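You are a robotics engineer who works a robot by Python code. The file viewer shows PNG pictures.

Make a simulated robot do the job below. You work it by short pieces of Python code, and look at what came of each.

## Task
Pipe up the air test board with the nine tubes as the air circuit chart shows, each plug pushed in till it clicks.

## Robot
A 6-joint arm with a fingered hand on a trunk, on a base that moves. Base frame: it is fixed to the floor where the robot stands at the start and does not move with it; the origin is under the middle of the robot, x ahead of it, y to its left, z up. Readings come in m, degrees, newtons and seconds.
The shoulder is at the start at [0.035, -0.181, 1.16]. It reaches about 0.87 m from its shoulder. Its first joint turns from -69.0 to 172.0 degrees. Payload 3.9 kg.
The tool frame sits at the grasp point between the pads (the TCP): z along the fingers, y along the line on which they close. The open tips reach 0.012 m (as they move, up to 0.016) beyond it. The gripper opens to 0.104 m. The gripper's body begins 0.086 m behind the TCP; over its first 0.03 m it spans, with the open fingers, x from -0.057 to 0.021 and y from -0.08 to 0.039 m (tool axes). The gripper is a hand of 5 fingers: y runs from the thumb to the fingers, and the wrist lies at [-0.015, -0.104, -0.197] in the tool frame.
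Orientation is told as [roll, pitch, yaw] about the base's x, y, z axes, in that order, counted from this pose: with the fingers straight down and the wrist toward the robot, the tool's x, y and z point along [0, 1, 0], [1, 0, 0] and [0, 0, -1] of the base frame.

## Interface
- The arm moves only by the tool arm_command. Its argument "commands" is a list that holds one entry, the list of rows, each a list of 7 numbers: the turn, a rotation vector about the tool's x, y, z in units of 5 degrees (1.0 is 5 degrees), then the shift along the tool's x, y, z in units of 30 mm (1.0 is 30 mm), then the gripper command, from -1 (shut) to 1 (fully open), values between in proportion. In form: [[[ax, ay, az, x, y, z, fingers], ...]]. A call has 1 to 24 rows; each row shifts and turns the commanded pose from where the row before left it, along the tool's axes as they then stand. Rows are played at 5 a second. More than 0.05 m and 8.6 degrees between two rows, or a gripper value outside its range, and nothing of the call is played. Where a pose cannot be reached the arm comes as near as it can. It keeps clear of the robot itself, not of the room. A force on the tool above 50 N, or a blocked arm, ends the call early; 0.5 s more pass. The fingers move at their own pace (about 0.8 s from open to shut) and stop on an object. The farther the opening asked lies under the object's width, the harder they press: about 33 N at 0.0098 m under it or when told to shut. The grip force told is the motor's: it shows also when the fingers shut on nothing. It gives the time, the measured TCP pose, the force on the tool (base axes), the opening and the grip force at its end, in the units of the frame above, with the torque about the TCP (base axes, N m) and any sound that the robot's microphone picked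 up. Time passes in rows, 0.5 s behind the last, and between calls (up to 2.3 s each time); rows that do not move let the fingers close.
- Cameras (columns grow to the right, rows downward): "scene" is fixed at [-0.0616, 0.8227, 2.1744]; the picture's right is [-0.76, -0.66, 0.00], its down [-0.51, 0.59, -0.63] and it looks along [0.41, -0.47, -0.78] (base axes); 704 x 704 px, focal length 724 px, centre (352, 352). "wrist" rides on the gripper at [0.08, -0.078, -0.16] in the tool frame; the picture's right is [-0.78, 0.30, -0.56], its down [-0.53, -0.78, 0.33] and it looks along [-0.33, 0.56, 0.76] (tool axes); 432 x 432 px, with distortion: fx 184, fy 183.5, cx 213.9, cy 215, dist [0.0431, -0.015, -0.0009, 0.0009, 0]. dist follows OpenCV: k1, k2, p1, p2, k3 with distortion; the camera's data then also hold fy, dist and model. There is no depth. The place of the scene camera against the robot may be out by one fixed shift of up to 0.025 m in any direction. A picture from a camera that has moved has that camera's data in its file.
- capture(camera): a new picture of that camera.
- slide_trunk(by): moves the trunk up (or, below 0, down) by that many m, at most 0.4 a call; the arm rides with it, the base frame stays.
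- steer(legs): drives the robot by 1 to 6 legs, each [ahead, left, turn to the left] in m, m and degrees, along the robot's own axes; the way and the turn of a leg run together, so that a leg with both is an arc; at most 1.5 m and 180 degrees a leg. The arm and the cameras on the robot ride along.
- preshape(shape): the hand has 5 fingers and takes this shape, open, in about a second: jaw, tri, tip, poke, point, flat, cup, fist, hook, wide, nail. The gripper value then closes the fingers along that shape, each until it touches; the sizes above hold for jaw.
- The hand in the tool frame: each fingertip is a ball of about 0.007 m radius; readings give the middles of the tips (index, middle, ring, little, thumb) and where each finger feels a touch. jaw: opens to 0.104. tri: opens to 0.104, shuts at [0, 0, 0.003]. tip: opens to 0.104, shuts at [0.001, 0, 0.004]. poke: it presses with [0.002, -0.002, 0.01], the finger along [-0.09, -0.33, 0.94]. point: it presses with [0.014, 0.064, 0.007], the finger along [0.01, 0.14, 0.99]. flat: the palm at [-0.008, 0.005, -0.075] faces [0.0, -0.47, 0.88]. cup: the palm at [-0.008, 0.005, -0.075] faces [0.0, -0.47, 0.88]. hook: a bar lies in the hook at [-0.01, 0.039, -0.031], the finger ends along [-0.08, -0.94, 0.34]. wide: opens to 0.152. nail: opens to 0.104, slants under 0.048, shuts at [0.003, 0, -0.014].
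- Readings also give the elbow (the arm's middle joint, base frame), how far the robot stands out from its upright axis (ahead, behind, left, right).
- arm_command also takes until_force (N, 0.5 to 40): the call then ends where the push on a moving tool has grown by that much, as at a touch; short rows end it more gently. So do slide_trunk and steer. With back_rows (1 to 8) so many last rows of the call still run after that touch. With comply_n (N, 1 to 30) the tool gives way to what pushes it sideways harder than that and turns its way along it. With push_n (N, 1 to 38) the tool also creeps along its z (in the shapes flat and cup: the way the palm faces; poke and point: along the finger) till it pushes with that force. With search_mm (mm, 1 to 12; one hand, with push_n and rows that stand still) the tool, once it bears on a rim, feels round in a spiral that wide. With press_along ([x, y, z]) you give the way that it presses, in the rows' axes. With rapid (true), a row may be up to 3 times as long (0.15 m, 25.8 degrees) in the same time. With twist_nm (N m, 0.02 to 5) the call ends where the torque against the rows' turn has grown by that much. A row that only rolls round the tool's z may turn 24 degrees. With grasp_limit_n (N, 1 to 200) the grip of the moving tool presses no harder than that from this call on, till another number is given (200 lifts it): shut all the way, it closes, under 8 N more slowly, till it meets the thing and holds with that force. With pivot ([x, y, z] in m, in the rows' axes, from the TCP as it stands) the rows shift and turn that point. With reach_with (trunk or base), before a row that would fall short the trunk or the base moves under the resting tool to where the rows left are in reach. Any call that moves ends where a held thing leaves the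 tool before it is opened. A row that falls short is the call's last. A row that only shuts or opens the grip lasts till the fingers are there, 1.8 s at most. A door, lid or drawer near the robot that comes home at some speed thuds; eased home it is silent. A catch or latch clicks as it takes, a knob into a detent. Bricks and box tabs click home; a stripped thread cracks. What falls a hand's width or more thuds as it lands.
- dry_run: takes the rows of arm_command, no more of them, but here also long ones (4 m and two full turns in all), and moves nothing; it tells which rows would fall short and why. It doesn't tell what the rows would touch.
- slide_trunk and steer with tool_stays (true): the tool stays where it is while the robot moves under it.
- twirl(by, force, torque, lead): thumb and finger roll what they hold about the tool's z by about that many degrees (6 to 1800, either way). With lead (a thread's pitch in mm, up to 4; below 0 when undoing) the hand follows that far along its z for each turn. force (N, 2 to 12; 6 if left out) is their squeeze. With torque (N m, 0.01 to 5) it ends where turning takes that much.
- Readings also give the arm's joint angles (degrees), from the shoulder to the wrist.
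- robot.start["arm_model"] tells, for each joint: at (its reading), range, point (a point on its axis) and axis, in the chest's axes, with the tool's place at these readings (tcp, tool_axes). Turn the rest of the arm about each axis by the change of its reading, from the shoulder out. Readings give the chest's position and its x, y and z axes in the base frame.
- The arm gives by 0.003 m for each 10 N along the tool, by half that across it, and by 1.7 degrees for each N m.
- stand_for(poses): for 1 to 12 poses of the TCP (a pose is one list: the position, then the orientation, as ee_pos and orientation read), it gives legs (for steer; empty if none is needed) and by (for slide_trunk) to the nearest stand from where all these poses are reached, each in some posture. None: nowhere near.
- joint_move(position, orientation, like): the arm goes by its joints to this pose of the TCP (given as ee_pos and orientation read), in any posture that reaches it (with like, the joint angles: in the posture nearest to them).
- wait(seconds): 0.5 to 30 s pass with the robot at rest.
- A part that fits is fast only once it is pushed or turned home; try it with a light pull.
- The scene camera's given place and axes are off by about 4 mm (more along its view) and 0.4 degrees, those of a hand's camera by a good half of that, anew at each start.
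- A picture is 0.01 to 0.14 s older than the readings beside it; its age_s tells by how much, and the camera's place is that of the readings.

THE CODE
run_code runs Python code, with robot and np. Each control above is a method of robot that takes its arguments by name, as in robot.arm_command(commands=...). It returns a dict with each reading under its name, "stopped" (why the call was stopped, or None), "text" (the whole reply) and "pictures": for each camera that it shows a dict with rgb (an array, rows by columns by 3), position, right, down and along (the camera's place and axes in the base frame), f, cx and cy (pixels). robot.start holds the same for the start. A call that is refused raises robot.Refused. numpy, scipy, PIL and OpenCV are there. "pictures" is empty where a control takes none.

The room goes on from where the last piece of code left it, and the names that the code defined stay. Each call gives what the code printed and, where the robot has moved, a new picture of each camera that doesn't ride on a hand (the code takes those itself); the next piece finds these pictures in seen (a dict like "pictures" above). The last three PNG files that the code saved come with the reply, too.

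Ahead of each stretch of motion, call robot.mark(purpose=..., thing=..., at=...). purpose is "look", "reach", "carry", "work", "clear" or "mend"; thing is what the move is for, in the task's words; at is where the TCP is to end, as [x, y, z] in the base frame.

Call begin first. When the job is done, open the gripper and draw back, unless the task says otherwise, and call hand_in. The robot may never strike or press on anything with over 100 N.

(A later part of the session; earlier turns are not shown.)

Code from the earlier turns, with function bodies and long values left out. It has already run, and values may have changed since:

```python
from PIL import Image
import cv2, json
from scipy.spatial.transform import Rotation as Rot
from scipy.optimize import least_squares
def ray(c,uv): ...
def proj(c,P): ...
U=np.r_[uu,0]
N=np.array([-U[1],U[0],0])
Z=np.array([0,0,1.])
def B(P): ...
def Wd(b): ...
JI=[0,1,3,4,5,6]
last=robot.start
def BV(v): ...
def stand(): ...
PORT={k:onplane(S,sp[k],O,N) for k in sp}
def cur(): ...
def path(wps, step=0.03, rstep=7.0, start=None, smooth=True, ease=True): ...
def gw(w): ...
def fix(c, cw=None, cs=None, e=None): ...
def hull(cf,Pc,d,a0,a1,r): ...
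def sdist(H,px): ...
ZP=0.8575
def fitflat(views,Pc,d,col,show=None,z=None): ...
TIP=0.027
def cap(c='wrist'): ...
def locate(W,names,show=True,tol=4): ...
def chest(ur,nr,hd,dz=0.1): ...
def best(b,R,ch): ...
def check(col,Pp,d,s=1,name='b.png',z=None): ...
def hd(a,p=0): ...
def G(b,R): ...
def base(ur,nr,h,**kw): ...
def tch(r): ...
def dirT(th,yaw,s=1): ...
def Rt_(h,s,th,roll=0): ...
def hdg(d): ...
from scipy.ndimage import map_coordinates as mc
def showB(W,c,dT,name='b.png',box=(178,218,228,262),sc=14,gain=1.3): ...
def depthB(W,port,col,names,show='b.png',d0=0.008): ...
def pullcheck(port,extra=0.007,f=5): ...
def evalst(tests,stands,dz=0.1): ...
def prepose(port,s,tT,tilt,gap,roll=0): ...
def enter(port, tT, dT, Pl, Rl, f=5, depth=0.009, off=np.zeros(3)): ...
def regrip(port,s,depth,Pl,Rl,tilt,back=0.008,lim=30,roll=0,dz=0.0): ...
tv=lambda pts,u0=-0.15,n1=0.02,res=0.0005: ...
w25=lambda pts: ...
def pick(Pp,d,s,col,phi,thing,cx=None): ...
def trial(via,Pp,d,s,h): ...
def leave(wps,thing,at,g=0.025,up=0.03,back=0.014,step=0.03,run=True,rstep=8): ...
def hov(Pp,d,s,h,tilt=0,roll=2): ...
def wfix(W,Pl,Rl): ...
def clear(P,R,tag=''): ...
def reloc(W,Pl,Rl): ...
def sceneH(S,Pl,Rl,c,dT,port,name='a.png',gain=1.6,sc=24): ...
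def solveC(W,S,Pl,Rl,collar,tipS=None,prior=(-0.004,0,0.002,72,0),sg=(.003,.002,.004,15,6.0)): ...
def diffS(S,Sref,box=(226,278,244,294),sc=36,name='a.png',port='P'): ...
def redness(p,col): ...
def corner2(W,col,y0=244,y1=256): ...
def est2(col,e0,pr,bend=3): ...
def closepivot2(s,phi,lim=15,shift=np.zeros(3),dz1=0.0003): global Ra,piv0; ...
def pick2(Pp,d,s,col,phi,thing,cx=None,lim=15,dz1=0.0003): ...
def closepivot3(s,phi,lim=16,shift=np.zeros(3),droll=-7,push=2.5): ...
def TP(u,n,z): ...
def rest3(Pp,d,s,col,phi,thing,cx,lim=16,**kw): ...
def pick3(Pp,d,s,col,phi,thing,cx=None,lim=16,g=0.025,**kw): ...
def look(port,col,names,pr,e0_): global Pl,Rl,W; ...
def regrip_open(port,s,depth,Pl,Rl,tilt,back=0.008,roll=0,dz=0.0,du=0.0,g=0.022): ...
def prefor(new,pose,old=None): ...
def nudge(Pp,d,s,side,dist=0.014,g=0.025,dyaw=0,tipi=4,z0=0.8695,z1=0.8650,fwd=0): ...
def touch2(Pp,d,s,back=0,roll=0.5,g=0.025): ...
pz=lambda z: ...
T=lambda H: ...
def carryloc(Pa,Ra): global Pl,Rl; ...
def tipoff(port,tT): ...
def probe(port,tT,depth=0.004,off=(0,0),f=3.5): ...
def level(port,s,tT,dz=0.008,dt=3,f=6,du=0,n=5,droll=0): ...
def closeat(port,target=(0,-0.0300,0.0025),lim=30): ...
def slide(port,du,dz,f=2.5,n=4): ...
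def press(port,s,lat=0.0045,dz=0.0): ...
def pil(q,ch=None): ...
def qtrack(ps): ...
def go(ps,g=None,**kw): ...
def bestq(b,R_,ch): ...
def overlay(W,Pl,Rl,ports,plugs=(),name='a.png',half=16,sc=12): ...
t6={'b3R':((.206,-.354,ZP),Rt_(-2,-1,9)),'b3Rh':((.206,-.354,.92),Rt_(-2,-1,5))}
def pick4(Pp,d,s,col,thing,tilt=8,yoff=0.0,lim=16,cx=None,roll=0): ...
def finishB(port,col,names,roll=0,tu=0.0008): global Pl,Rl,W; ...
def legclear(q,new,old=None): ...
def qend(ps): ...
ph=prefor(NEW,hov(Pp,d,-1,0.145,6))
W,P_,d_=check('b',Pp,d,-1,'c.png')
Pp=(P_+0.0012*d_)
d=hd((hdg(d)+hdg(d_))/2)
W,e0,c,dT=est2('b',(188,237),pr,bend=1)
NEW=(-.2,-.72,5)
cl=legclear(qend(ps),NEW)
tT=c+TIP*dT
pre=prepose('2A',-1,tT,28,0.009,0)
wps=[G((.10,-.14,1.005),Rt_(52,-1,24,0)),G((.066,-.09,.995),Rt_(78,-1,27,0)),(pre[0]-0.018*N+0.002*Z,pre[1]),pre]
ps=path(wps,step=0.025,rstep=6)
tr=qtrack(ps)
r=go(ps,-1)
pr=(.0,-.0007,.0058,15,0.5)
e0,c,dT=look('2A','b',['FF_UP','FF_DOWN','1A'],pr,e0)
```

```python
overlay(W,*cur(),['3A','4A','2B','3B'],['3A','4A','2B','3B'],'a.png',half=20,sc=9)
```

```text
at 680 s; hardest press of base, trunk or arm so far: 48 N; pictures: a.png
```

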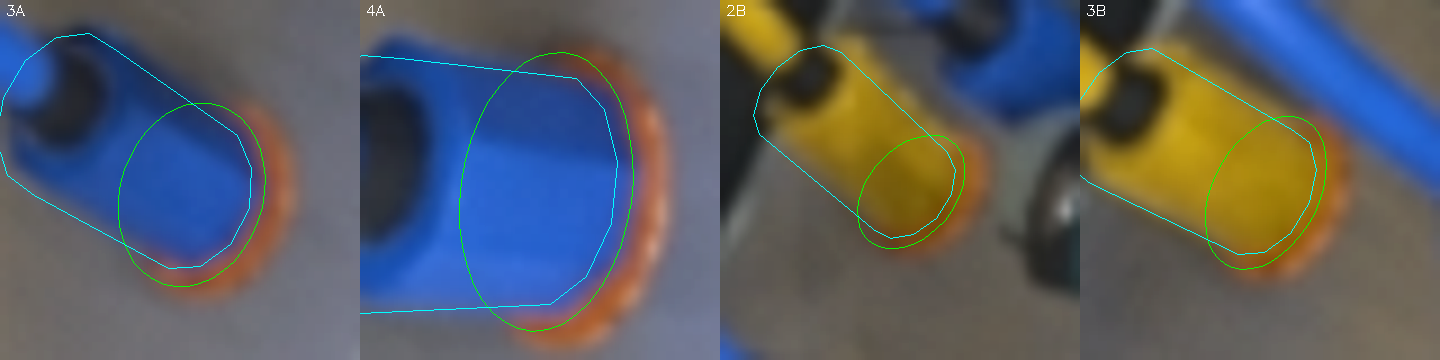

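```python
def arcs(W,names,e0,plugged):
    cf=fix(W,e=e0);a=W['rgb'].astype(np.float32);g=(a[...,0]-a[...,2]);g=np.clip(g,0,None);out=[]
    for k in names:
        H=hull(cf,PORT[k]-0.014*N,N,-.014,.03*0+.014,0.0082);Ht=hull(cf,PORT[k]-0.03*N,N,-.04,.003,0.004)
        for t in np.radians(np.arange(0,360,12)):
            v=np.cos(t)*U+np.sin(t)*Z;rr=np.linspace(0.0068,0.0145,40);p=proj(cf,PORT[k]+rr[:,None]*v)
            if p.min()<2 or p.max()>429: continue
            if k in plugged and (sdist(H,proj(cf,PORT[k]+0.0092*v))[0]<0.3 or sdist(Ht,p).min()<0): continue
            s=mc(g,[p[:,1],p[:,0]],order=1);rg=mc(a[...,0]-a[...,1],[p[:,1],p[:,0]],order=1);lo=np.median(s[-6:])
            i=np.argmax(rg)
            if rg[i]<25 or s[i]-lo<35 or lo>30 or i>30: continue
            h=(s[i]+lo)/2;j=i
            while j<39 and s[j]>h: j+=1
            if j>=38: continue
            f=(s[j-1]-h)/(s[j-1]-s[j]);out.append((k,p[j-1]+(p[j]-p[j-1])*f))
    return out
RR=0.0100
def locate2(W,names,plugged=None,show=True):
    plugged=PLUGGED if plugged is None else plugged
    Pr,Rr=cur();e0=np.r_[Pr-W['tcp'],Rot.from_matrix(Rr@W['R'].T).as_rotvec()];e=e0/2+np.r_[-0.001*Z,0,0,0];dR=0
    for it in range(3):
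        ob=arcs(W,names,e,plugged);px=np.array([o[1] for o in ob]);PP=np.array([PORT[o[0]] for o in ob])
        def f(x):
            cf=fix(W,e=x[:6]);r=[]
            for P_,p in zip(PP,px):
                o,dr=ray(cf,p);X=o+dr*((P_-o)@N)/(dr@N);v=X-P_;v/=np.linalg.norm(v);q=proj(cf,np.array([P_+(RR+x[6])*v,P_+(RR+x[6])*v+1e-4*np.cross(N,v)]));tn=q[1]-q[0];tn/=np.linalg.norm(tn);r.append((p-q[0])@np.array([-tn[1],tn[0]]))
            return np.r_[x[:6]/np.array([.0012]*3+[.0015]*3),(x[:6]-e0)/np.array([.0012]*3+[.0015]*3),x[6]/.0003,np.array(r)/0.35]
        s_=least_squares(f,np.r_[e,dR],x_scale=0.001,loss='soft_l1');e=s_.x[:6];dR=s_.x[6]
    if show: print('   arcs',{k:sum(o[0]==k for o in ob) for k in names},'loc-read',np.round(BV(e[:3]-e0[:3])*1000,1),'dR %.2f rms %.2f'%(dR*1000,np.sqrt((s_.fun[13:]**2).mean())*.35))
    return W['tcp']+e[:3],Rot.from_rotvec(e[3:]).as_matrix()@W['R']
PLUGGED={'3A','3B','2B','P','SUP','LC_OUT','LC_IN','4A','4B','1B'}
Pl,Rl=locate2(W,['3A','4A','2B','3B','4B']);print(tipoff('2A',c+TIP*dT),BV(Pl-PORT['2A'])*1000)
overlay(W,Pl,Rl,['3A','4A','2B','3B'],['3A','4A','2B','3B'],'a.png',half=20,sc=9)
_loc1=locate
def locate(W,names,show=True,tol=4):
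    if any(k in PLUGGED for k in names): return locate2(W,names)
    return _loc1(W,names,show=show,tol=tol)
```

```text
arcs {'3A': 16, '4A': 18, '2B': 18, '3B': 19, '4B': 14} loc-read [ 0.4 -0.9 -2.3] dR -0.26 rms 0.37
[-1.2 -8.7 -5.3] [ -0.6343 -38.4523  -2.5771]
at 680 s; hardest press of base, trunk or arm so far: 48 N; pictures: a.png
```

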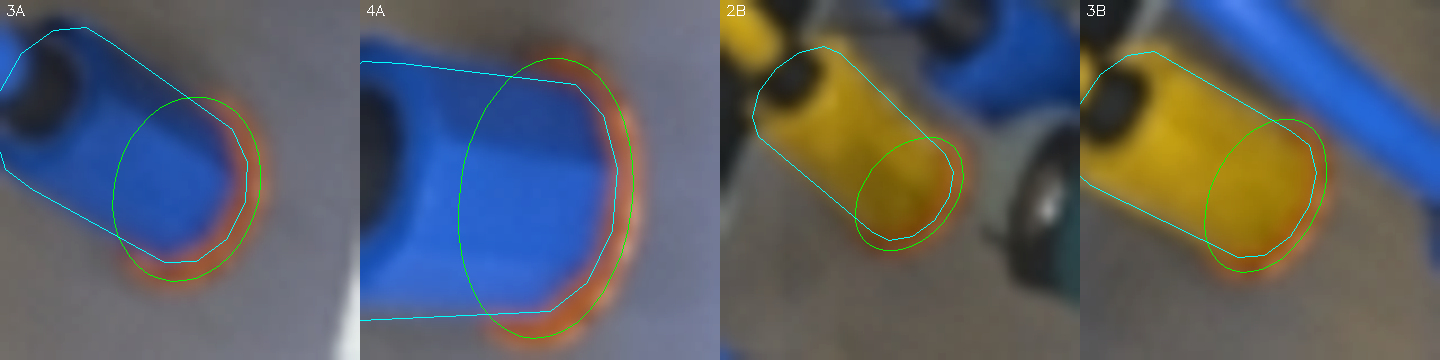

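```python
tT=c+TIP*dT;L2=['3A','4A','2B','3B','4B']
robot.mark(purpose='work',thing='blue plug into 2A',at=(PORT['2A']-0.017*N).tolist())
r=probe('2A',tT,0.004,(-0.0003,0.0),f=4)
pr=(.0003,-.0012,.0068,20,3)
e0,c,dT=look('2A','b',L2,pr,e0);showB(W,c,dT);None
```

```text
probe z 0.9867 w 6.1 ff 16.4 F [-1.7 -1.8 -0.3] stopped in row 5: the force on the tool changed by 
   tips [[7.6, 10.9, 5.2], [-9.2, 10.1, 3.5], [-0.3, -11.6, 2.4]] touch [[1.1, -4.3, -1.2], [1.5, -4.2, 2.0], [1.7, 4.1, 2.1]]
   tip-port [-1.1  1.9 -1.3]
   tcp-port [ -1.  -27.    3.7] M_port [ 0.04 -0.01 -0.  ] o [-27.9, -0.1, 103.7] t 682.0 heard None
   end [188.5 236.9] ang 38.2 corner 214.2 c [ 0.7 -1.6  7.4] theta 21.9 yaw 3.8 tip [-24.3   0.2  17.4] res [ 0.1 -0.2 -0.2  0.3]
   arcs {'3A': 16, '4A': 17, '2B': 18, '3B': 19, '4B': 14} loc-read [ 0.6 -1.2 -1.2] dR -0.31 rms 0.39
      tip-port [-0.5  1.5 -1.5] dir [-0.07  0.99  0.1 ] tcp [ -0.3 -28.2   2.5]
at 682 s; hardest press of base, trunk or arm so far: 48 N; pictures: scene, b.png
```

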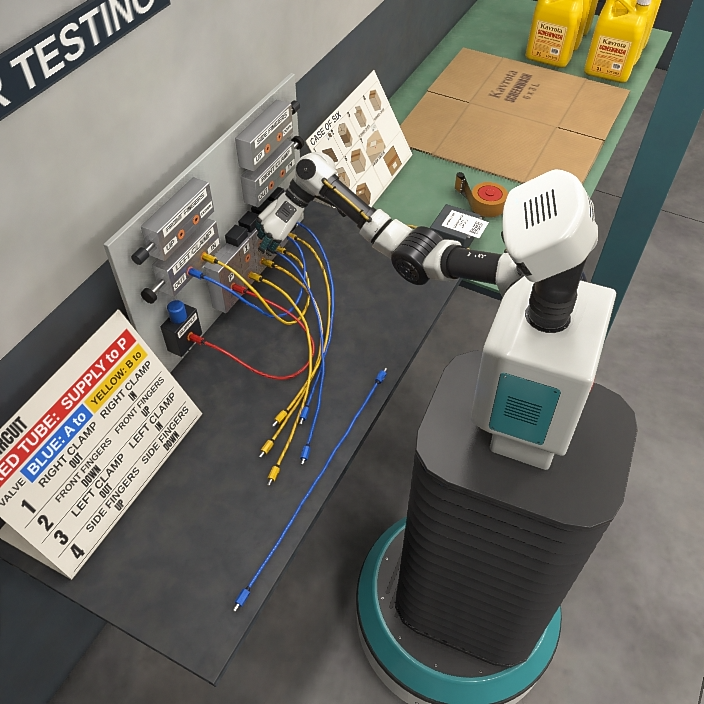

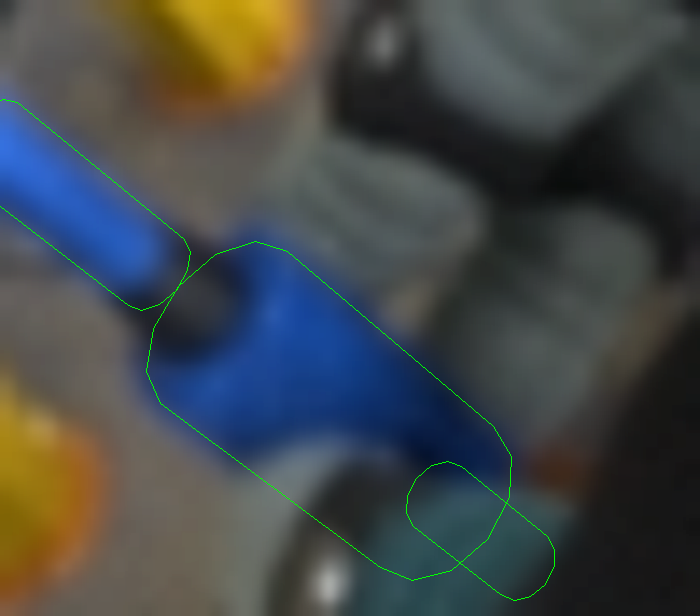

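```python
r=level('2A',-1,None,0.0055,5,9,du=-0.0008,n=8)
W=cap();Pl,Rl=depthB(W,'2A','b',L2,d0=0.005);print(BV(Pl-PORT['2A'])*1000)
```

```text
level z 0.9910 w 5.9 ff 15.5 F [-1.2 -3.6 -2.7]  
   tips [[7.6, 10.9, 5.2], [-8.0, 9.7, 4.1], [-0.3, -11.6, 2.4]] touch [[-0.8, -3.4, -1.1], [0.1, -2.9, 5.9], [1.7, 4.3, 0.7]]
   tcp-port [ -0.8 -23.2   8. ] M_port [ 0.02 -0.04 -0.04] o [-32.6, -0.2, 103.8] t 684.1 heard None
   arcs {'3A': 14, '4A': 18, '2B': 18, '3B': 19, '4B': 14} loc-read [ 0.7 -0.9 -1.4] dR -0.32 rms 0.29
collar end [190.9 236.3] ang 44.4 pred ang 52.3 [(4.0, [191.9, 233.0]), (7.0, [193.2, 234.7]), (10.0, [194.5, 236.4]), (13.0, [195.8, 238.0])]
[ -0.0584 -24.0959   6.6262]
at 684 s; hardest press of base, trunk or arm so far: 48 N; pictures: scene, b.png
```

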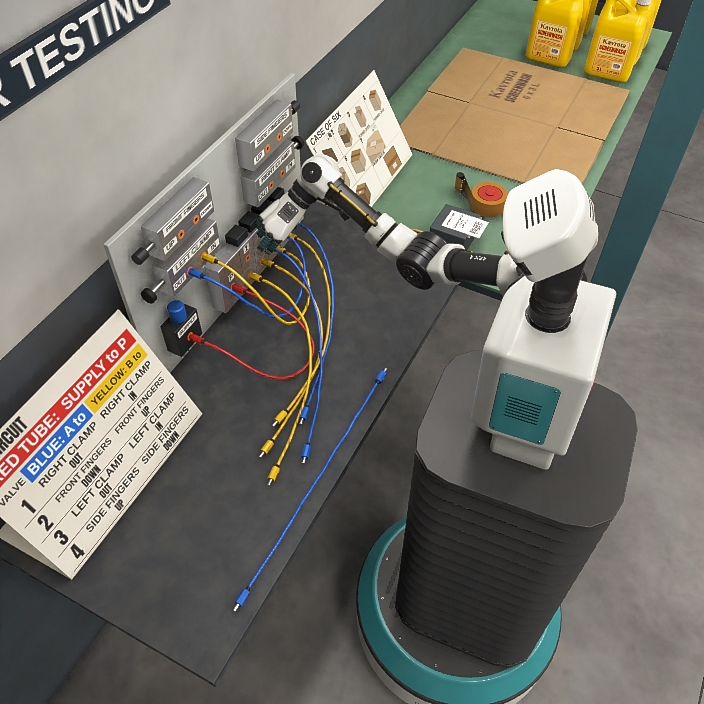

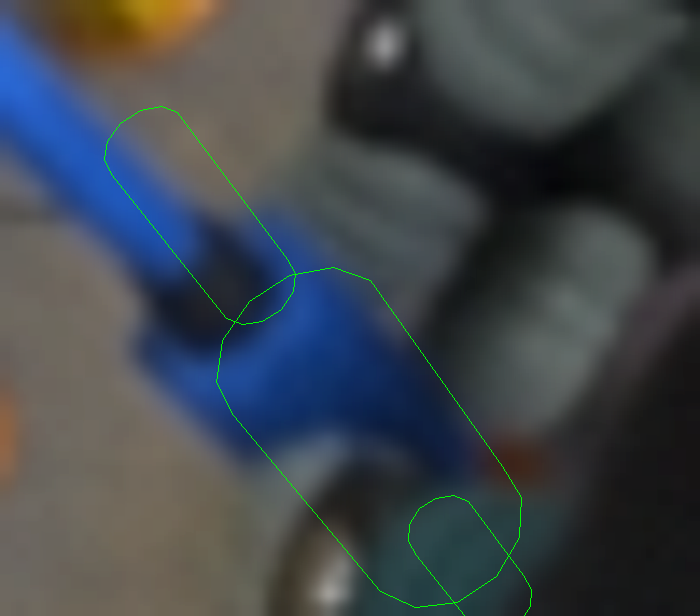

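```python
r=level('2A',-1,None,0.0015,1.5,10,du=-0.0008,n=4)
W=cap();Pl,Rl=depthB(W,'2A','b',L2,d0=0.007,show='c.png');print(BV(Pl-PORT['2A'])*1000)
assert BV(Pl-PORT['2A'])[1]>-0.0238
r=finishB('2A','b',L2)
```

```text
level z 0.9919 w 5.8 ff 15.7 F [-0.8 -6.7 -2. ]  
   tips [[7.6, 10.9, 5.2], [-8.0, 9.7, 4.1], [-0.3, -11.6, 2.4]] touch [[0.6, -3.9, -1.0], [1.6, -2.5, 6.3], [1.1, 4.8, 1.5]]
   tcp-port [ -1.4 -20.5   8.9] M_port [ 0.01 -0.02 -0.03] o [-33.8, -0.1, 103.8] t 685.0 heard None
   arcs {'3A': 15, '4A': 17, '2B': 18, '3B': 19, '4B': 15} loc-read [ 0.9 -2.  -2. ] dR -0.34 rms 0.40
collar end [191.5 236. ] ang 46.6 pred ang 53.2 [(4.0, [191.0, 232.4]), (7.0, [192.3, 234.1]), (10.0, [193.6, 235.8]), (13.0, [194.8, 237.5])]
[ -0.5657 -22.4799   6.9399]
regrip z 0.9876 w 22.7 ff 0.0 F [0.5 0.3 0. ]  
   tips [[8.5, 18.3, 4.1], [-7.7, 19.0, 3.8], [-0.2, -19.5, 3.6]] touch [None, None, None]
   tcp-port [ -1.1 -28.6   4.6] M_port [0.01 0.04 0.01] o [-38.7, 0.0, 103.8] t 686.5 heard None
   arcs {'3A': 14, '4A': 16, '2B': 17, '3B': 19, '4B': 14} loc-read [ 0.6 -0.6 -1.3] dR -0.30 rms 0.29
collar end [198.4 239.1] ang 50.0 pred ang 59.8 [(4.0, [198.3, 236.4]), (7.0, [199.3, 238.1]), (10.0, [200.2, 239.7]), (13.0, [201.1, 241.2])]
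[ -0.5037 -29.2073   3.2766]
close z 0.9863 w 10.0 ff 30.1 F [-1.6 -2.4 -1. ]  
   tips [[6.4, 12.9, 4.1], [-10.4, 11.5, 3.0], [-1.5, -10.2, 2.0]] touch [[-1.8, -3.9, -0.4], [-0.2, -4.0, 5.9], [1.1, 4.5, 1.0]]
   tcp-port [ -2.6 -29.2   3.3] M_port [ 0.02 -0.    0.1 ] o [-38.7, 0.0, 104.0] t 688.2 heard None
home z 0.9876 w 10.1 ff 29.7 F [ -6.6 -16.9   1.3]  snap
   tips [[4.0, 13.7, 4.1], [-11.3, 11.1, 3.9], [1.9, -9.9, 1.5]] touch [[-0.1, -3.9, 0.7], [1.2, -1.4, 6.4], [-1.0, 5.9, 0.3]]
   tcp-port [  0.9 -20.5   4.6] M_port [ 0.02 -0.03  0.18] o [-38.3, -0.2, 104.7] t 690.4 heard snap
   arcs {'3A': 16, '4A': 17, '2B': 18, '3B': 18, '4B': 13} loc-read [ 0.8 -0.4 -1.3] dR -0.31 rms 0.30
collar end [201.1 235.4] ang 57.6 pred ang 60.7 [(4.0, [196.3, 229.4]), (7.0, [197.3, 231.2]), (10.0, [198.3, 233.0]), (13.0, [199.3, 234.7])]
[  1.7547 -20.9247   3.3157]
at 690 s; hardest press of base, trunk or arm so far: 48 N; pictures: scene, c.png, a.png, b.png
```

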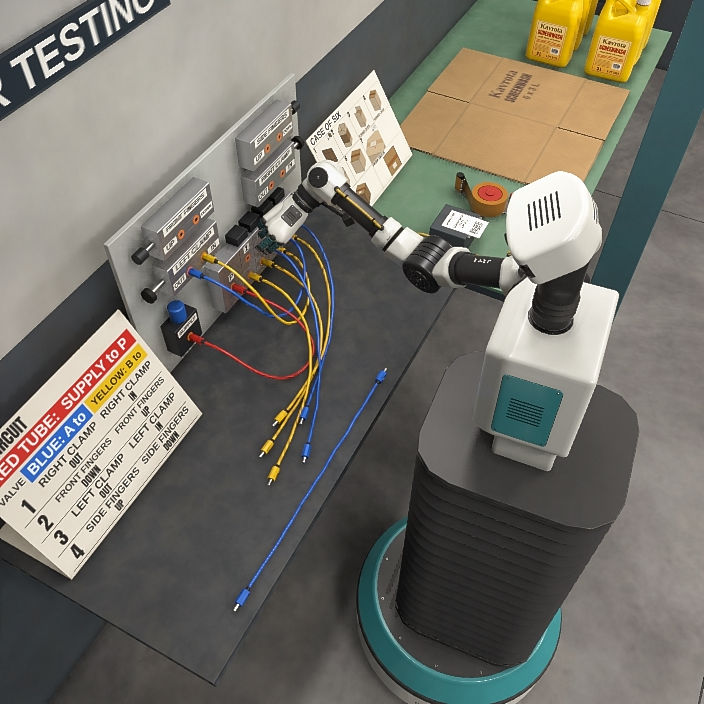

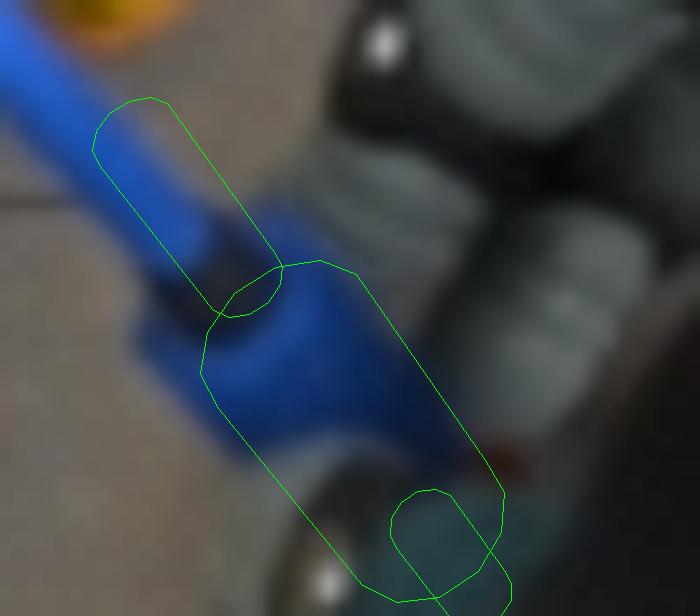

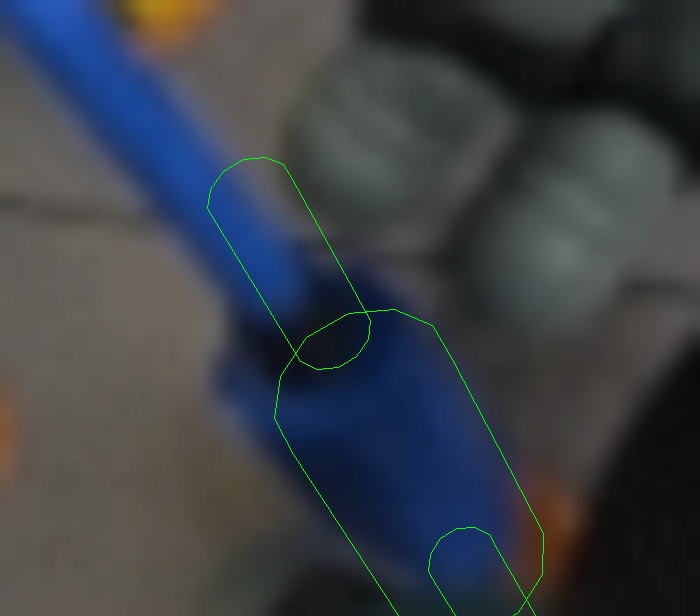

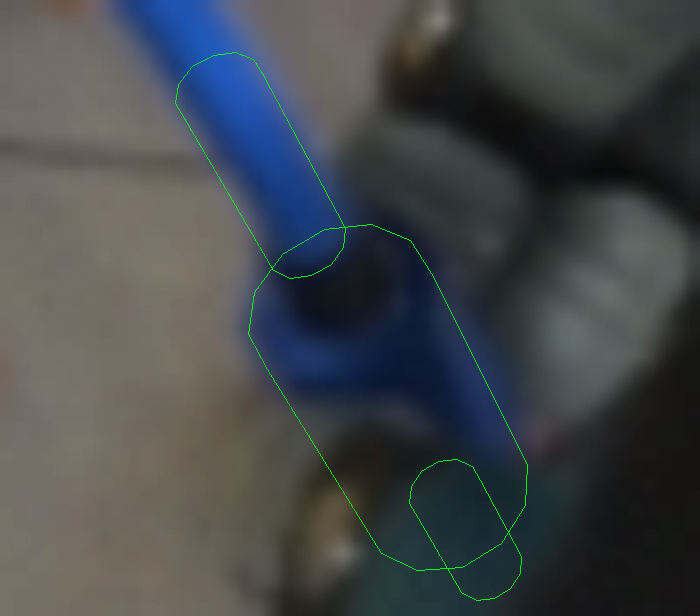

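```python
r=pullcheck('2A',extra=0.006)
assert BV(r['wrist_force'])[1]>4
NEW=(-.34,-.91,12)
Pp=Wd([-.080,-.395,ZP]);d=hd(0)
ph=prefor(NEW,hov(Pp,d,-1,0.135,4));print(B(ph[0]))
wps=[G((.07,-.11,1.03),Rt_(65,-1,25,0)),G((.10,-.19,1.02),Rt_(22,-1,12)),ph]
cl=legclear(qend(path(wps)),NEW);print(cl);assert min(cl)>0.14
r=leave(wps,'last blue tube, right plug',Pp)
if r and not r['stopped']:
    base(*NEW);print(B(cur()[0]))
    W=cap();Pp,d=fitflat([W],Pp,d,'b',show='a.png');print(B(Pp),hdg(d))
```

```text
pull z 0.9871 w 9.1 ff 29.9 F [ 2.6  9.5 -0.5]  
   tips [[4.0, 13.7, 4.1], [-12.1, 11.3, 4.4], [-0.4, -7.9, 2.4]] touch [[-0.7, -4.3, -0.9], [0.5, -3.6, 4.5], [-0.2, 2.3, 0.0]]
   tcp-port [ -1.5 -22.5   4.1] M_port [ 0.01 -0.03  0.11] o [-39.0, 0.0, 103.7] t 691.5 heard None
[ 0.1203 -0.2362  0.9965]
[0.233, 0.237, 0.252, 0.279, 0.313]
18 rows; margins [32, 32, 30, 28, 27, 25, 23, 22, 22, 21, 20, 19, 17, 16, 16, 15, 14, 13] q2 min 22 err 0.0
t 695.7 B [ 0.1229 -0.2363  0.9986] o [-4.0, 2.3, 6.5] F(u,n,z) [ 0.4  0.2 -0.4] w 0.0233 ff 0.0 q [  17   31  123   20 -103   22] | stop: None {"joints allow a turn about the tool's z of": [60.0, -90.0], 'hardest press of base, trunk or arm so far': '48 N', 'stops so far': 1}
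t 698.1 B [-0.0771 -0.3974  0.9997] o [-4.0, 2.2, 13.8] F(u,n,z) [-0.9 -0.2  1.3] w 0.0233 ff 0.1 q [  17   31  123   20 -103   22] | stop: None {'hardest press of base, trunk or arm so far': '48 N', 'stops so far': 1}
stand [-0.3376 -0.9168 11.7323]
[-0.0771 -0.3974  0.9997]
[-0.0811 -0.395   0.8575] -0.6854517192001821
at 698 s; hardest press of base, trunk or arm so far: 48 N; pictures: scene, a.png
```

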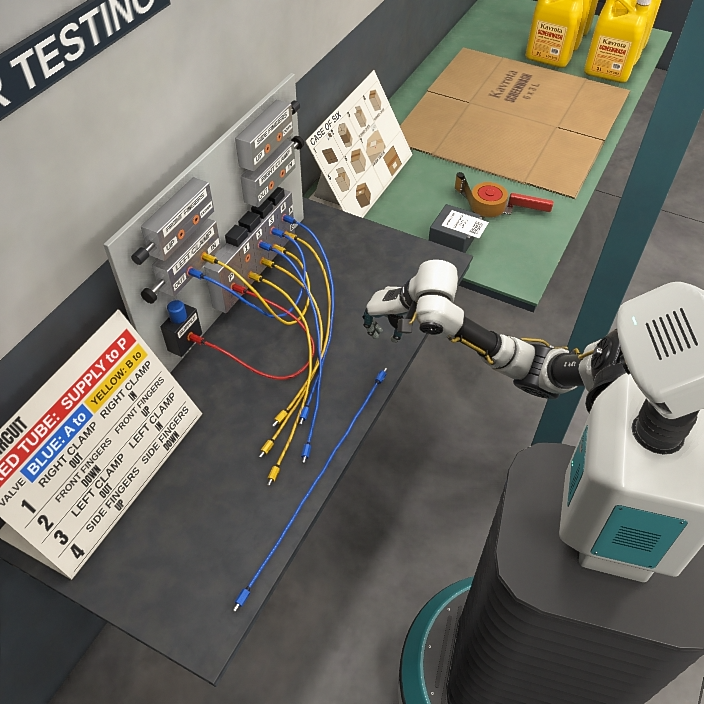

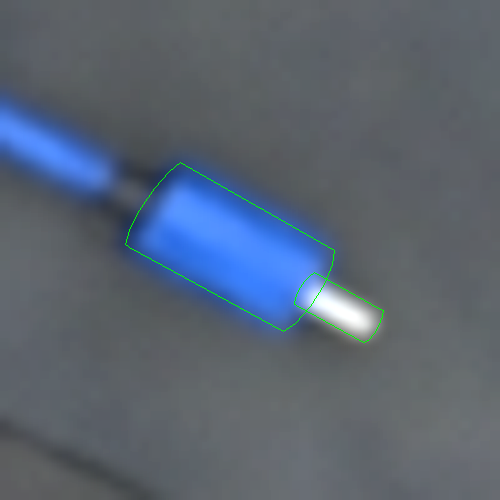

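```python
Pp=Pp+0.001*d
r=go(path([hov(Pp,d,-1,0.06,6,1),hov(Pp,d,-1,0.016,7,0)],step=0.03),gw(0.025))
W,P_,d_=check('b',Pp,d,-1,'c.png');print(B(P_),hdg(d_))
assert np.linalg.norm(P_-Pp)<0.005
Pp=(P_+0.0005*d_);d=hd((hdg(d)+hdg(d_))/2)
Ws=pick4(Pp,d,-1,'b','last blue tube, right plug',tilt=7)
pr=(.0,-.0005,.005,10,0)
W,e0,c,dT=est2('b',(188,237),pr,bend=1);showB(W,c,dT,'c.png');None
```

```text
t 699.6 B [-0.08   -0.3945  0.8755] o [-6.8, 0.1, 13.3] F(u,n,z) [ 1.2 -0.3 -1. ] w 0.0233 ff 0.1 q [  6  20 112   4 -82  15] | stop: None {"joints allow a turn about the tool's z of": [100.0, -100.0], 'hardest press of base, trunk or arm so far': '48 N', 'stops so far': 1}
   plug vs pinch: fwd -0.0048 y -0.0012 up -0.0143 yaw 1.1
[-0.0821 -0.3948  0.8575] 0.6294633821525598
touch z 0.8629 w 23.7 ff 0.0 F [ 0.1 -0.3 -0.6] stopped in row 4: the force on the tool changed by 
   tips [[9.4, 18.6, 4.6], [-9.1, 18.9, 4.5], [-0.1, -20.1, 3.4]] touch [None, None, None]
   in hand c [ 1.9 -2.8  5.3] theta 7.2 yaw -2.1 world pitch -0.0
close z 0.8637 w 8.9 ff 4.9 F [-1.   1.   2.6]  
   tips [[9.0, 11.9, 4.8], [-9.0, 12.9, 4.0], [-0.5, -14.0, 2.5]] touch [[2.0, -1.8, 2.8], [-0.2, -5.5, 1.1], [0.8, 5.5, 0.8]]
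firm z 0.8685 w 8.8 ff 16.3 F [-0.1 -0.3  0. ]  
   tips [[9.5, 10.7, 3.8], [-9.3, 11.3, 4.0], [-1.1, -13.2, 3.2]] touch [[-0.5, -4.0, 0.5], [0.8, -4.1, 0.9], [0.7, 5.2, -0.1]]
   end [187.1 236.8] ang 32.1 corner 216.2 c [ 0.2 -1.3  6. ] theta 12.2 yaw 3.2 tip [-26.1   0.2  11.7] res [ 0.  -0.5  0.1  0.6]
at 703 s; hardest press of base, trunk or arm so far: 48 N; pictures: scene, a.png, b.png, c.png
```

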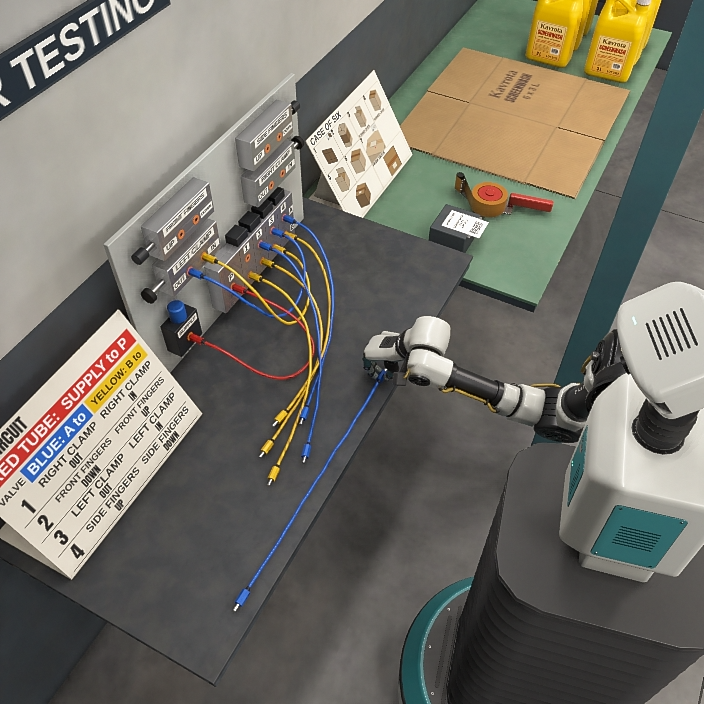

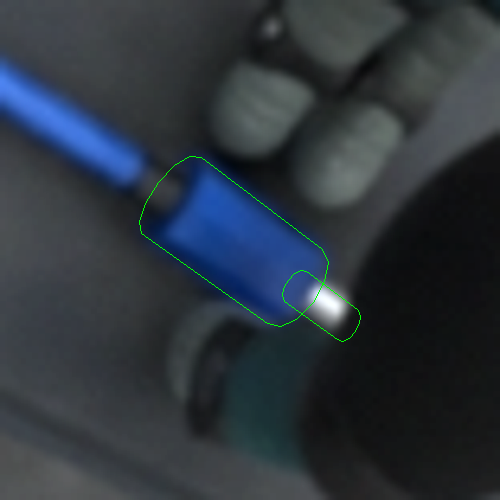

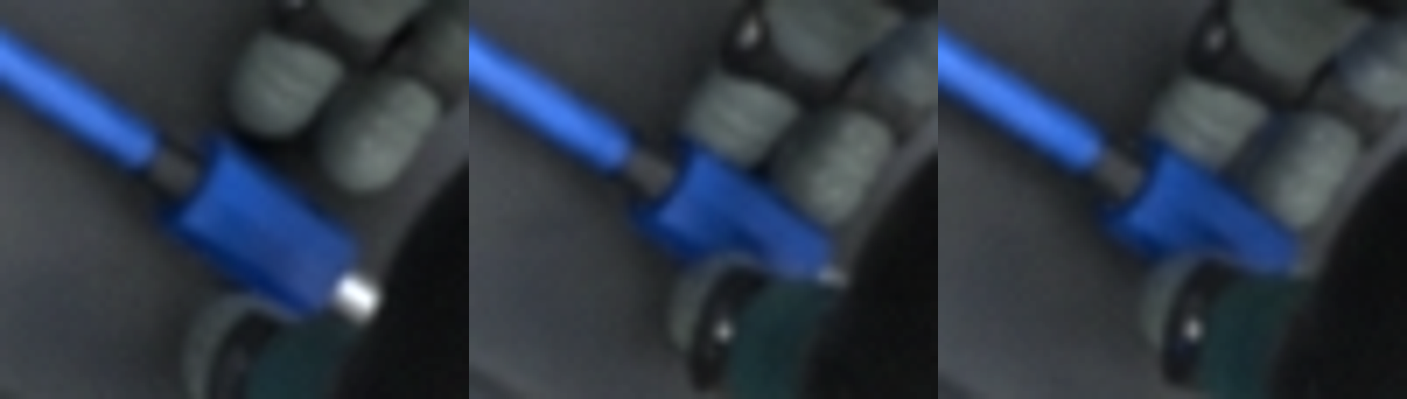

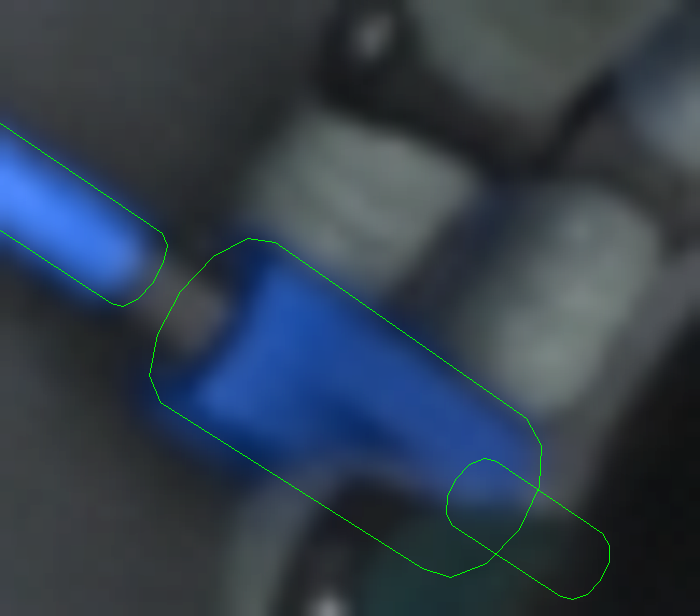

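```python
robot.mark(purpose='carry',thing='blue plug to 1A',at=(PORT['1A']-0.037*N).tolist())
NEW=(-.24,-.74,12)
ps=path([G((-.078,-.394,.90),Rt_(3,-1,13,0)),G((-.06,-.39,0.995),Rt_(20,-1,22,0))],step=0.025,rstep=5)
cl=legclear(qend(ps),NEW);print(cl);assert min(cl)>0.13
r=go(ps,-1);base(*NEW);tch(last)
assert last['grip_width']>0.005
dT=dirT(18,2,-1);tT=c+TIP*dT
pre=prepose('1A',-1,tT,28,0.009,0);pre=(pre[0]+0.002*Z,pre[1])
wps=[G((.028,-.15,1.005),Rt_(50,-1,24,0)),G((.008,-.09,.997),Rt_(78,-1,27,0)),(pre[0]-0.018*N+0.002*Z,pre[1]),pre]
ps=path(wps,step=0.025,rstep=6);tr=qtrack(ps);print(len(ps),[t[2:] for t in tr])
r=go(ps,-1);tch(r)
pr=(.0002,-.001,.0063,17,2);PLUGGED|={'2A'};L1=['2A','3A','1B','2B','3B']
Image.fromarray(cv2.resize(cap()['rgb'],None,fx=2,fy=2,interpolation=cv2.INTER_CUBIC)).save('a.png')
e0,c,dT=look('1A','b',L1,pr,e0);showB(W,c,dT);None
```

```text
[0.316, 0.296, 0.284, 0.28, 0.286]
t 705.3 B [-0.0597 -0.3893  1.0001] o [-21.8, -0.1, 34.0] F(u,n,z) [ 0.   0.1 -0.4] w 0.0088 ff 15.8 q [ 14  30 124  14 -95  -5] | stop: None {'touch': [[0.0095, 0.0073, 0.0044], [-0.0091, 0.007, 0.0049], None, None, [0.0003, -0.007, 0.0037]], "joints allow a turn about the tool's z of": [120.0, -60.0], 'hardest press of base, trunk or arm so far': '48 N', 'stops so far': 1}
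t 707.6 B [ 0.0364 -0.2101  0.9988] o [-21.9, 0.0, 34.3] F(u,n,z) [-0.5 -0.7 -0.6] w 0.0088 ff 15.4 q [ 14  30 124  14 -95  -5] | stop: None {'touch': [[0.009, 0.0074, 0.004], [-0.0098, 0.0082, 0.0054], None, None, [-0.0001, -0.0083, 0.0022]], 'hardest press of base, trunk or arm so far': '48 N', 'stops so far': 1}
stand [-0.2395 -0.7336 12.0323]
   tips [[9.5, 10.7, 3.8], [-9.3, 11.3, 4.0], [-1.1, -13.2, 3.2]] touch [[-0.5, -3.3, 0.2], [-0.5, -3.1, 1.4], [1.0, 4.9, -1.0]]
14 [(20, 0.281), (22, 0.276), (24, 0.274), (26, 0.275), (28, 0.279), (32, 0.286), (33, 0.296), (33, 0.306), (32, 0.318), (30, 0.329), (29, 0.341), (27, 0.352), (25, 0.361), (26, 0.364)]
t 710.8 B [-0.0001 -0.0365  0.9847] o [-28.0, 0.0, 103.5] F(u,n,z) [-0.6 -0.2  0.2] w 0.0088 ff 16.4 q [ 49  28  67  58 -89 -90] | stop: None {'touch': [[0.0089, 0.0076, 0.004], [-0.0087, 0.0068, 0.005], None, None, [-0.0001, -0.0078, 0.003]], "joints allow a turn about the tool's z of": [250.0, -50.0], 'hardest press of base, trunk or arm so far': '48 N', 'stops so far': 1}
   tips [[9.5, 10.7, 3.8], [-9.3, 11.3, 4.0], [-1.1, -13.2, 3.2]] touch [[-0.6, -3.1, 0.2], [0.6, -4.5, 1.0], [1.0, 5.4, -0.2]]
   end [187.3 236.4] ang 35.3 corner 215.8 c [ 0.4 -1.3  6.7] theta 14.2 yaw 2.5 tip [-25.8  -0.1  13.3] res [ 0.1 -0.2 -0.3  0.1]
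   arcs {'2A': 14, '3A': 17, '1B': 17, '2B': 19, '3B': 15} loc-read [-0.5 -1.9 -1.1] dR -0.43 rms 0.39
      tip-port [-0.4 -9.4  1. ] dir [-0.04  0.97  0.24] tcp [ -0.6 -38.4   0.6]
at 711 s; hardest press of base, trunk or arm so far: 48 N; pictures: scene, a.png, b.png
```

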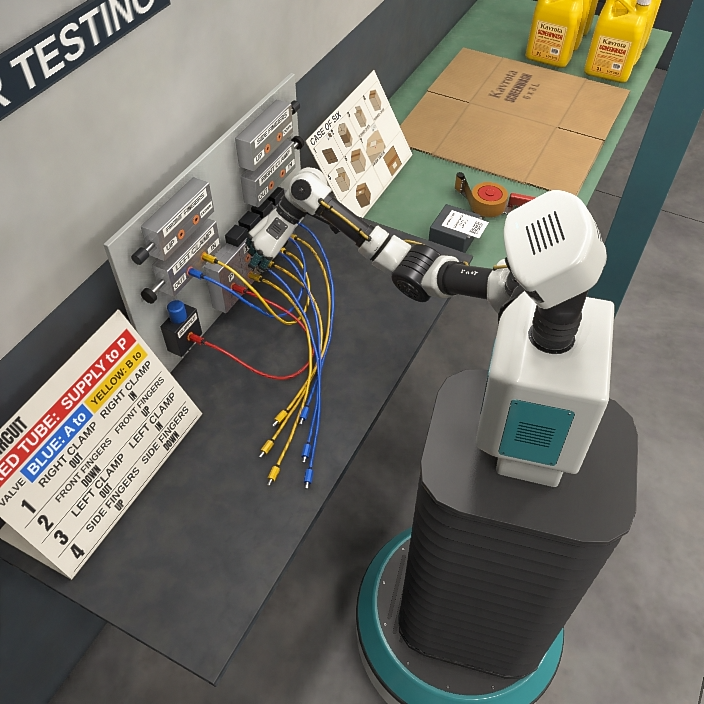

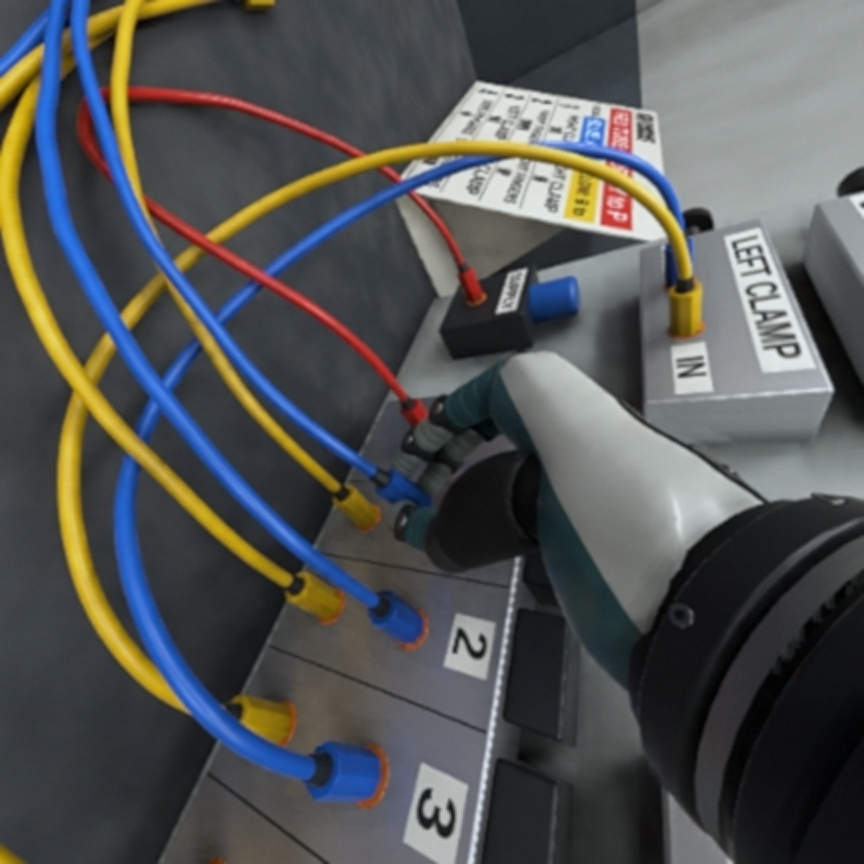

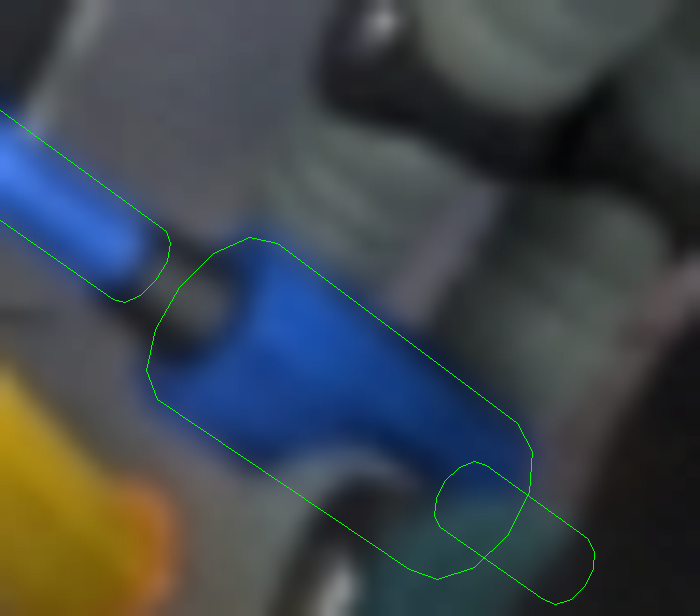

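```python
tT=c+TIP*dT
robot.mark(purpose='work',thing='blue plug into 1A',at=(PORT['1A']-0.017*N).tolist())
r=probe('1A',tT,0.004,(-0.0002,-0.0008),f=4)
pr=(.0003,-.0012,.0066,15,2)
e0,c,dT=look('1A','b',L1,pr,e0);showB(W,c,dT);None
```

```text
probe z 0.9844 w 8.9 ff 16.2 F [-0.3 -1.5  0.1] stopped in row 5: the force on the tool changed by 
   tips [[9.1, 12.1, 4.0], [-8.8, 10.8, 3.7], [-0.2, -11.3, 2.9]] touch [[-0.3, -5.7, 0.1], [0.0, -3.0, 2.1], [0.5, 4.4, 0.2]]
   tip-port [-1.8  0.7  0.7]
   tcp-port [ -1.5 -26.4   1.4] M_port [ 0.02  0.01 -0.03] o [-28.0, 0.0, 103.4] t 712.5 heard None
   end [187.7 236. ] ang 36.4 corner 215.2 c [ 0.6 -1.3  6.9] theta 16.6 yaw 2.0 tip [-25.2  -0.3  14.5] res [ 0.  -0.  -0.   0.2]
   arcs {'2A': 12, '3A': 17, '1B': 18, '2B': 18, '3B': 17} loc-read [ 0.6 -0.8 -2. ] dR -0.45 rms 0.57
      tip-port [-0.4  1.9 -1.6] dir [-0.03  0.98  0.2 ] tcp [ -0.9 -27.2  -0.6]
at 713 s; hardest press of base, trunk or arm so far: 48 N; pictures: scene, b.png
```

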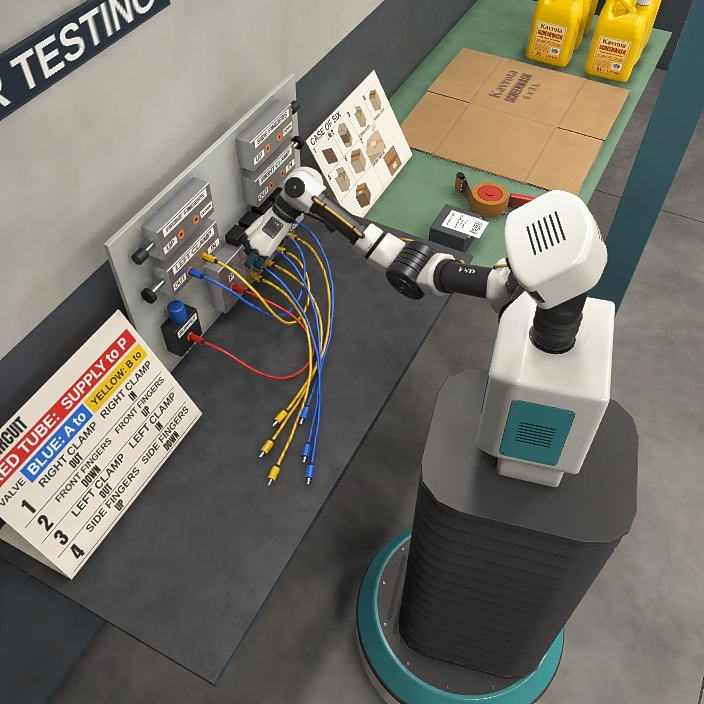

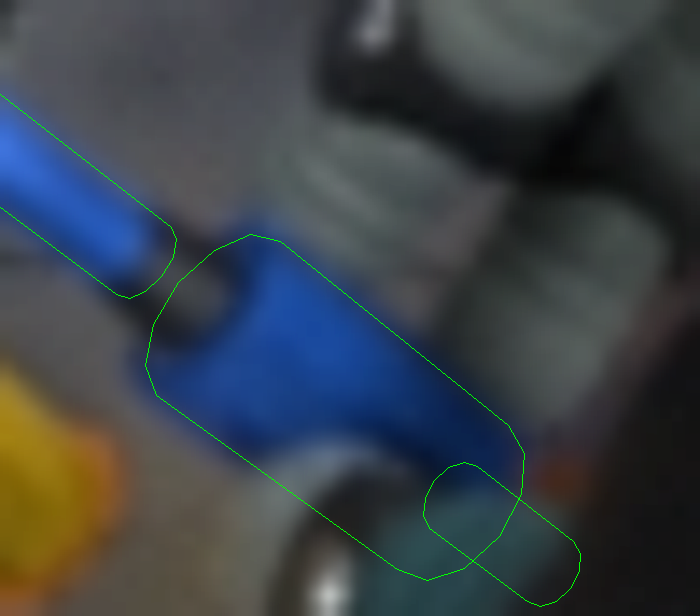

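```python
r=level('1A',-1,None,0.0088,5.5,9,du=0.0003,n=10)
W=cap();Pl,Rl=depthB(W,'1A','b',L1,d0=0.006);print(BV(Pl-PORT['1A'])*1000)
```

```text
level z 0.9911 w 7.6 ff 16.0 F [-0.9 -3.6 -2.3]  
   tips [[8.2, 11.5, 3.8], [-8.8, 10.8, 3.7], [0.5, -11.2, 2.0]] touch [[-0.1, -3.9, 0.4], [1.1, -3.1, 5.8], [-0.4, 5.5, 2.3]]
   tcp-port [ -0.9 -20.5   8.1] M_port [ 0.06 -0.   -0.02] o [-33.0, -0.1, 103.5] t 714.7 heard None
   arcs {'2A': 13, '3A': 17, '1B': 18, '2B': 19, '3B': 16} loc-read [ 0.7 -1.8 -2.5] dR -0.41 rms 0.50
collar end [191.3 234.4] ang 46.7 pred ang 52.6 [(4.0, [192.0, 232.1]), (7.0, [193.3, 233.8]), (10.0, [194.6, 235.5]), (13.0, [195.9, 237.2])]
[ -0.1731 -22.2687   5.6356]
at 715 s; hardest press of base, trunk or arm so far: 48 N; pictures: scene, b.png
```

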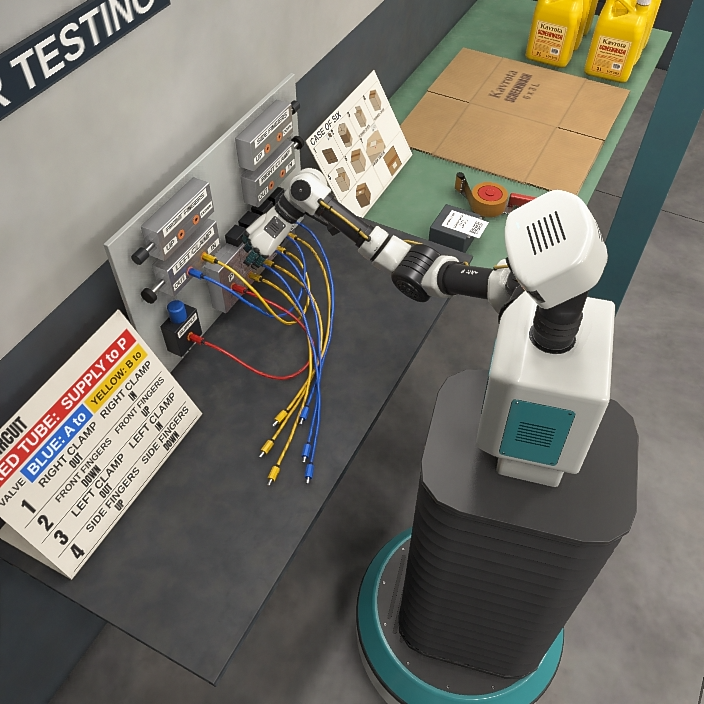

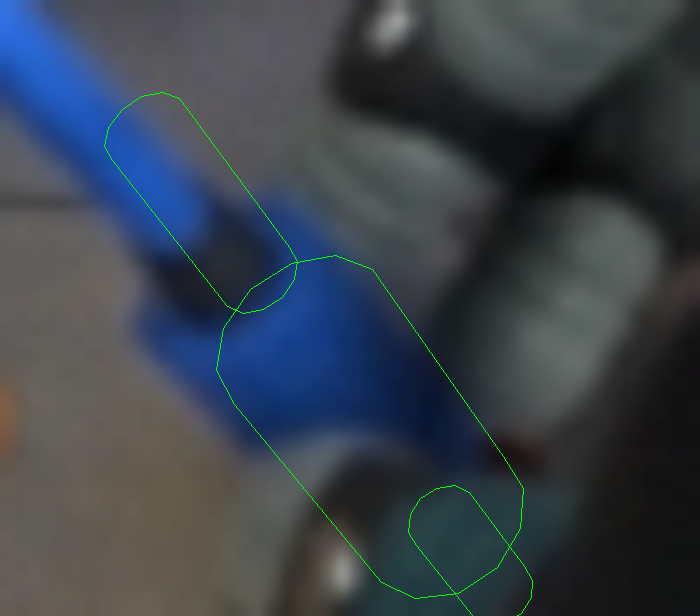

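```python
r=finishB('1A','b',L1)
```

```text
regrip z 0.9859 w 23.0 ff 0.0 F [-0.1 -0.6  0.8]  
   tips [[8.1, 17.9, 4.7], [-9.5, 17.7, 4.1], [0.2, -18.9, 2.9]] touch [None, None, None]
   tcp-port [ -0.3 -28.2   2.9] M_port [-0.    0.04 -0.  ] o [-38.2, -0.2, 103.6] t 716.5 heard None
   arcs {'2A': 12, '3A': 16, '1B': 19, '2B': 19, '3B': 14} loc-read [-0.  -1.7 -0.5] dR -0.41 rms 0.31
collar end [197.3 237.9] ang 49.9 pred ang 59.0 [(4.0, [199.3, 236.8]), (7.0, [200.2, 238.4]), (10.0, [201.2, 240.0]), (13.0, [202.1, 241.5])]
[ -0.3004 -29.8625   2.3562]
close z 0.9857 w 10.3 ff 29.6 F [-0.7 -0.7 -0.2]  
   tips [[5.8, 14.0, 4.9], [-12.5, 11.3, 3.7], [-1.7, -8.8, 1.9]] touch [[-0.2, -4.1, -2.3], [2.7, -1.5, 6.7], [1.5, 3.5, 1.1]]
   tcp-port [  0.3 -31.    2.7] M_port [ 0.03 -0.02  0.04] o [-38.1, -0.3, 103.7] t 717.9 heard None
home z 0.9898 w 9.4 ff 30.1 F [ -4.3 -15.2   2. ]  snap
   tips [[5.2, 14.2, 3.7], [-11.0, 12.3, 4.1], [-1.7, -8.8, 1.9]] touch [[-1.5, -4.2, -0.7], [3.2, -3.8, 7.2], [2.0, 3.6, 0.5]]
   tcp-port [  1.  -21.5   6.8] M_port [ 0.06 -0.01  0.04] o [-38.4, -0.4, 104.3] t 720.3 heard snap
   arcs {'2A': 14, '3A': 17, '1B': 18, '2B': 19, '3B': 13} loc-read [ 0.4 -0.6 -2.2] dR -0.37 rms 0.31
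collar end [199.8 236.7] ang 55.0 pred ang 60.0 [(4.0, [195.4, 230.4]), (7.0, [196.4, 232.2]), (10.0, [197.4, 233.9]), (13.0, [198.4, 235.6])]
[  1.468  -22.1727   4.6043]
at 720 s; hardest press of base, trunk or arm so far: 48 N; pictures: scene, a.png, b.png
```

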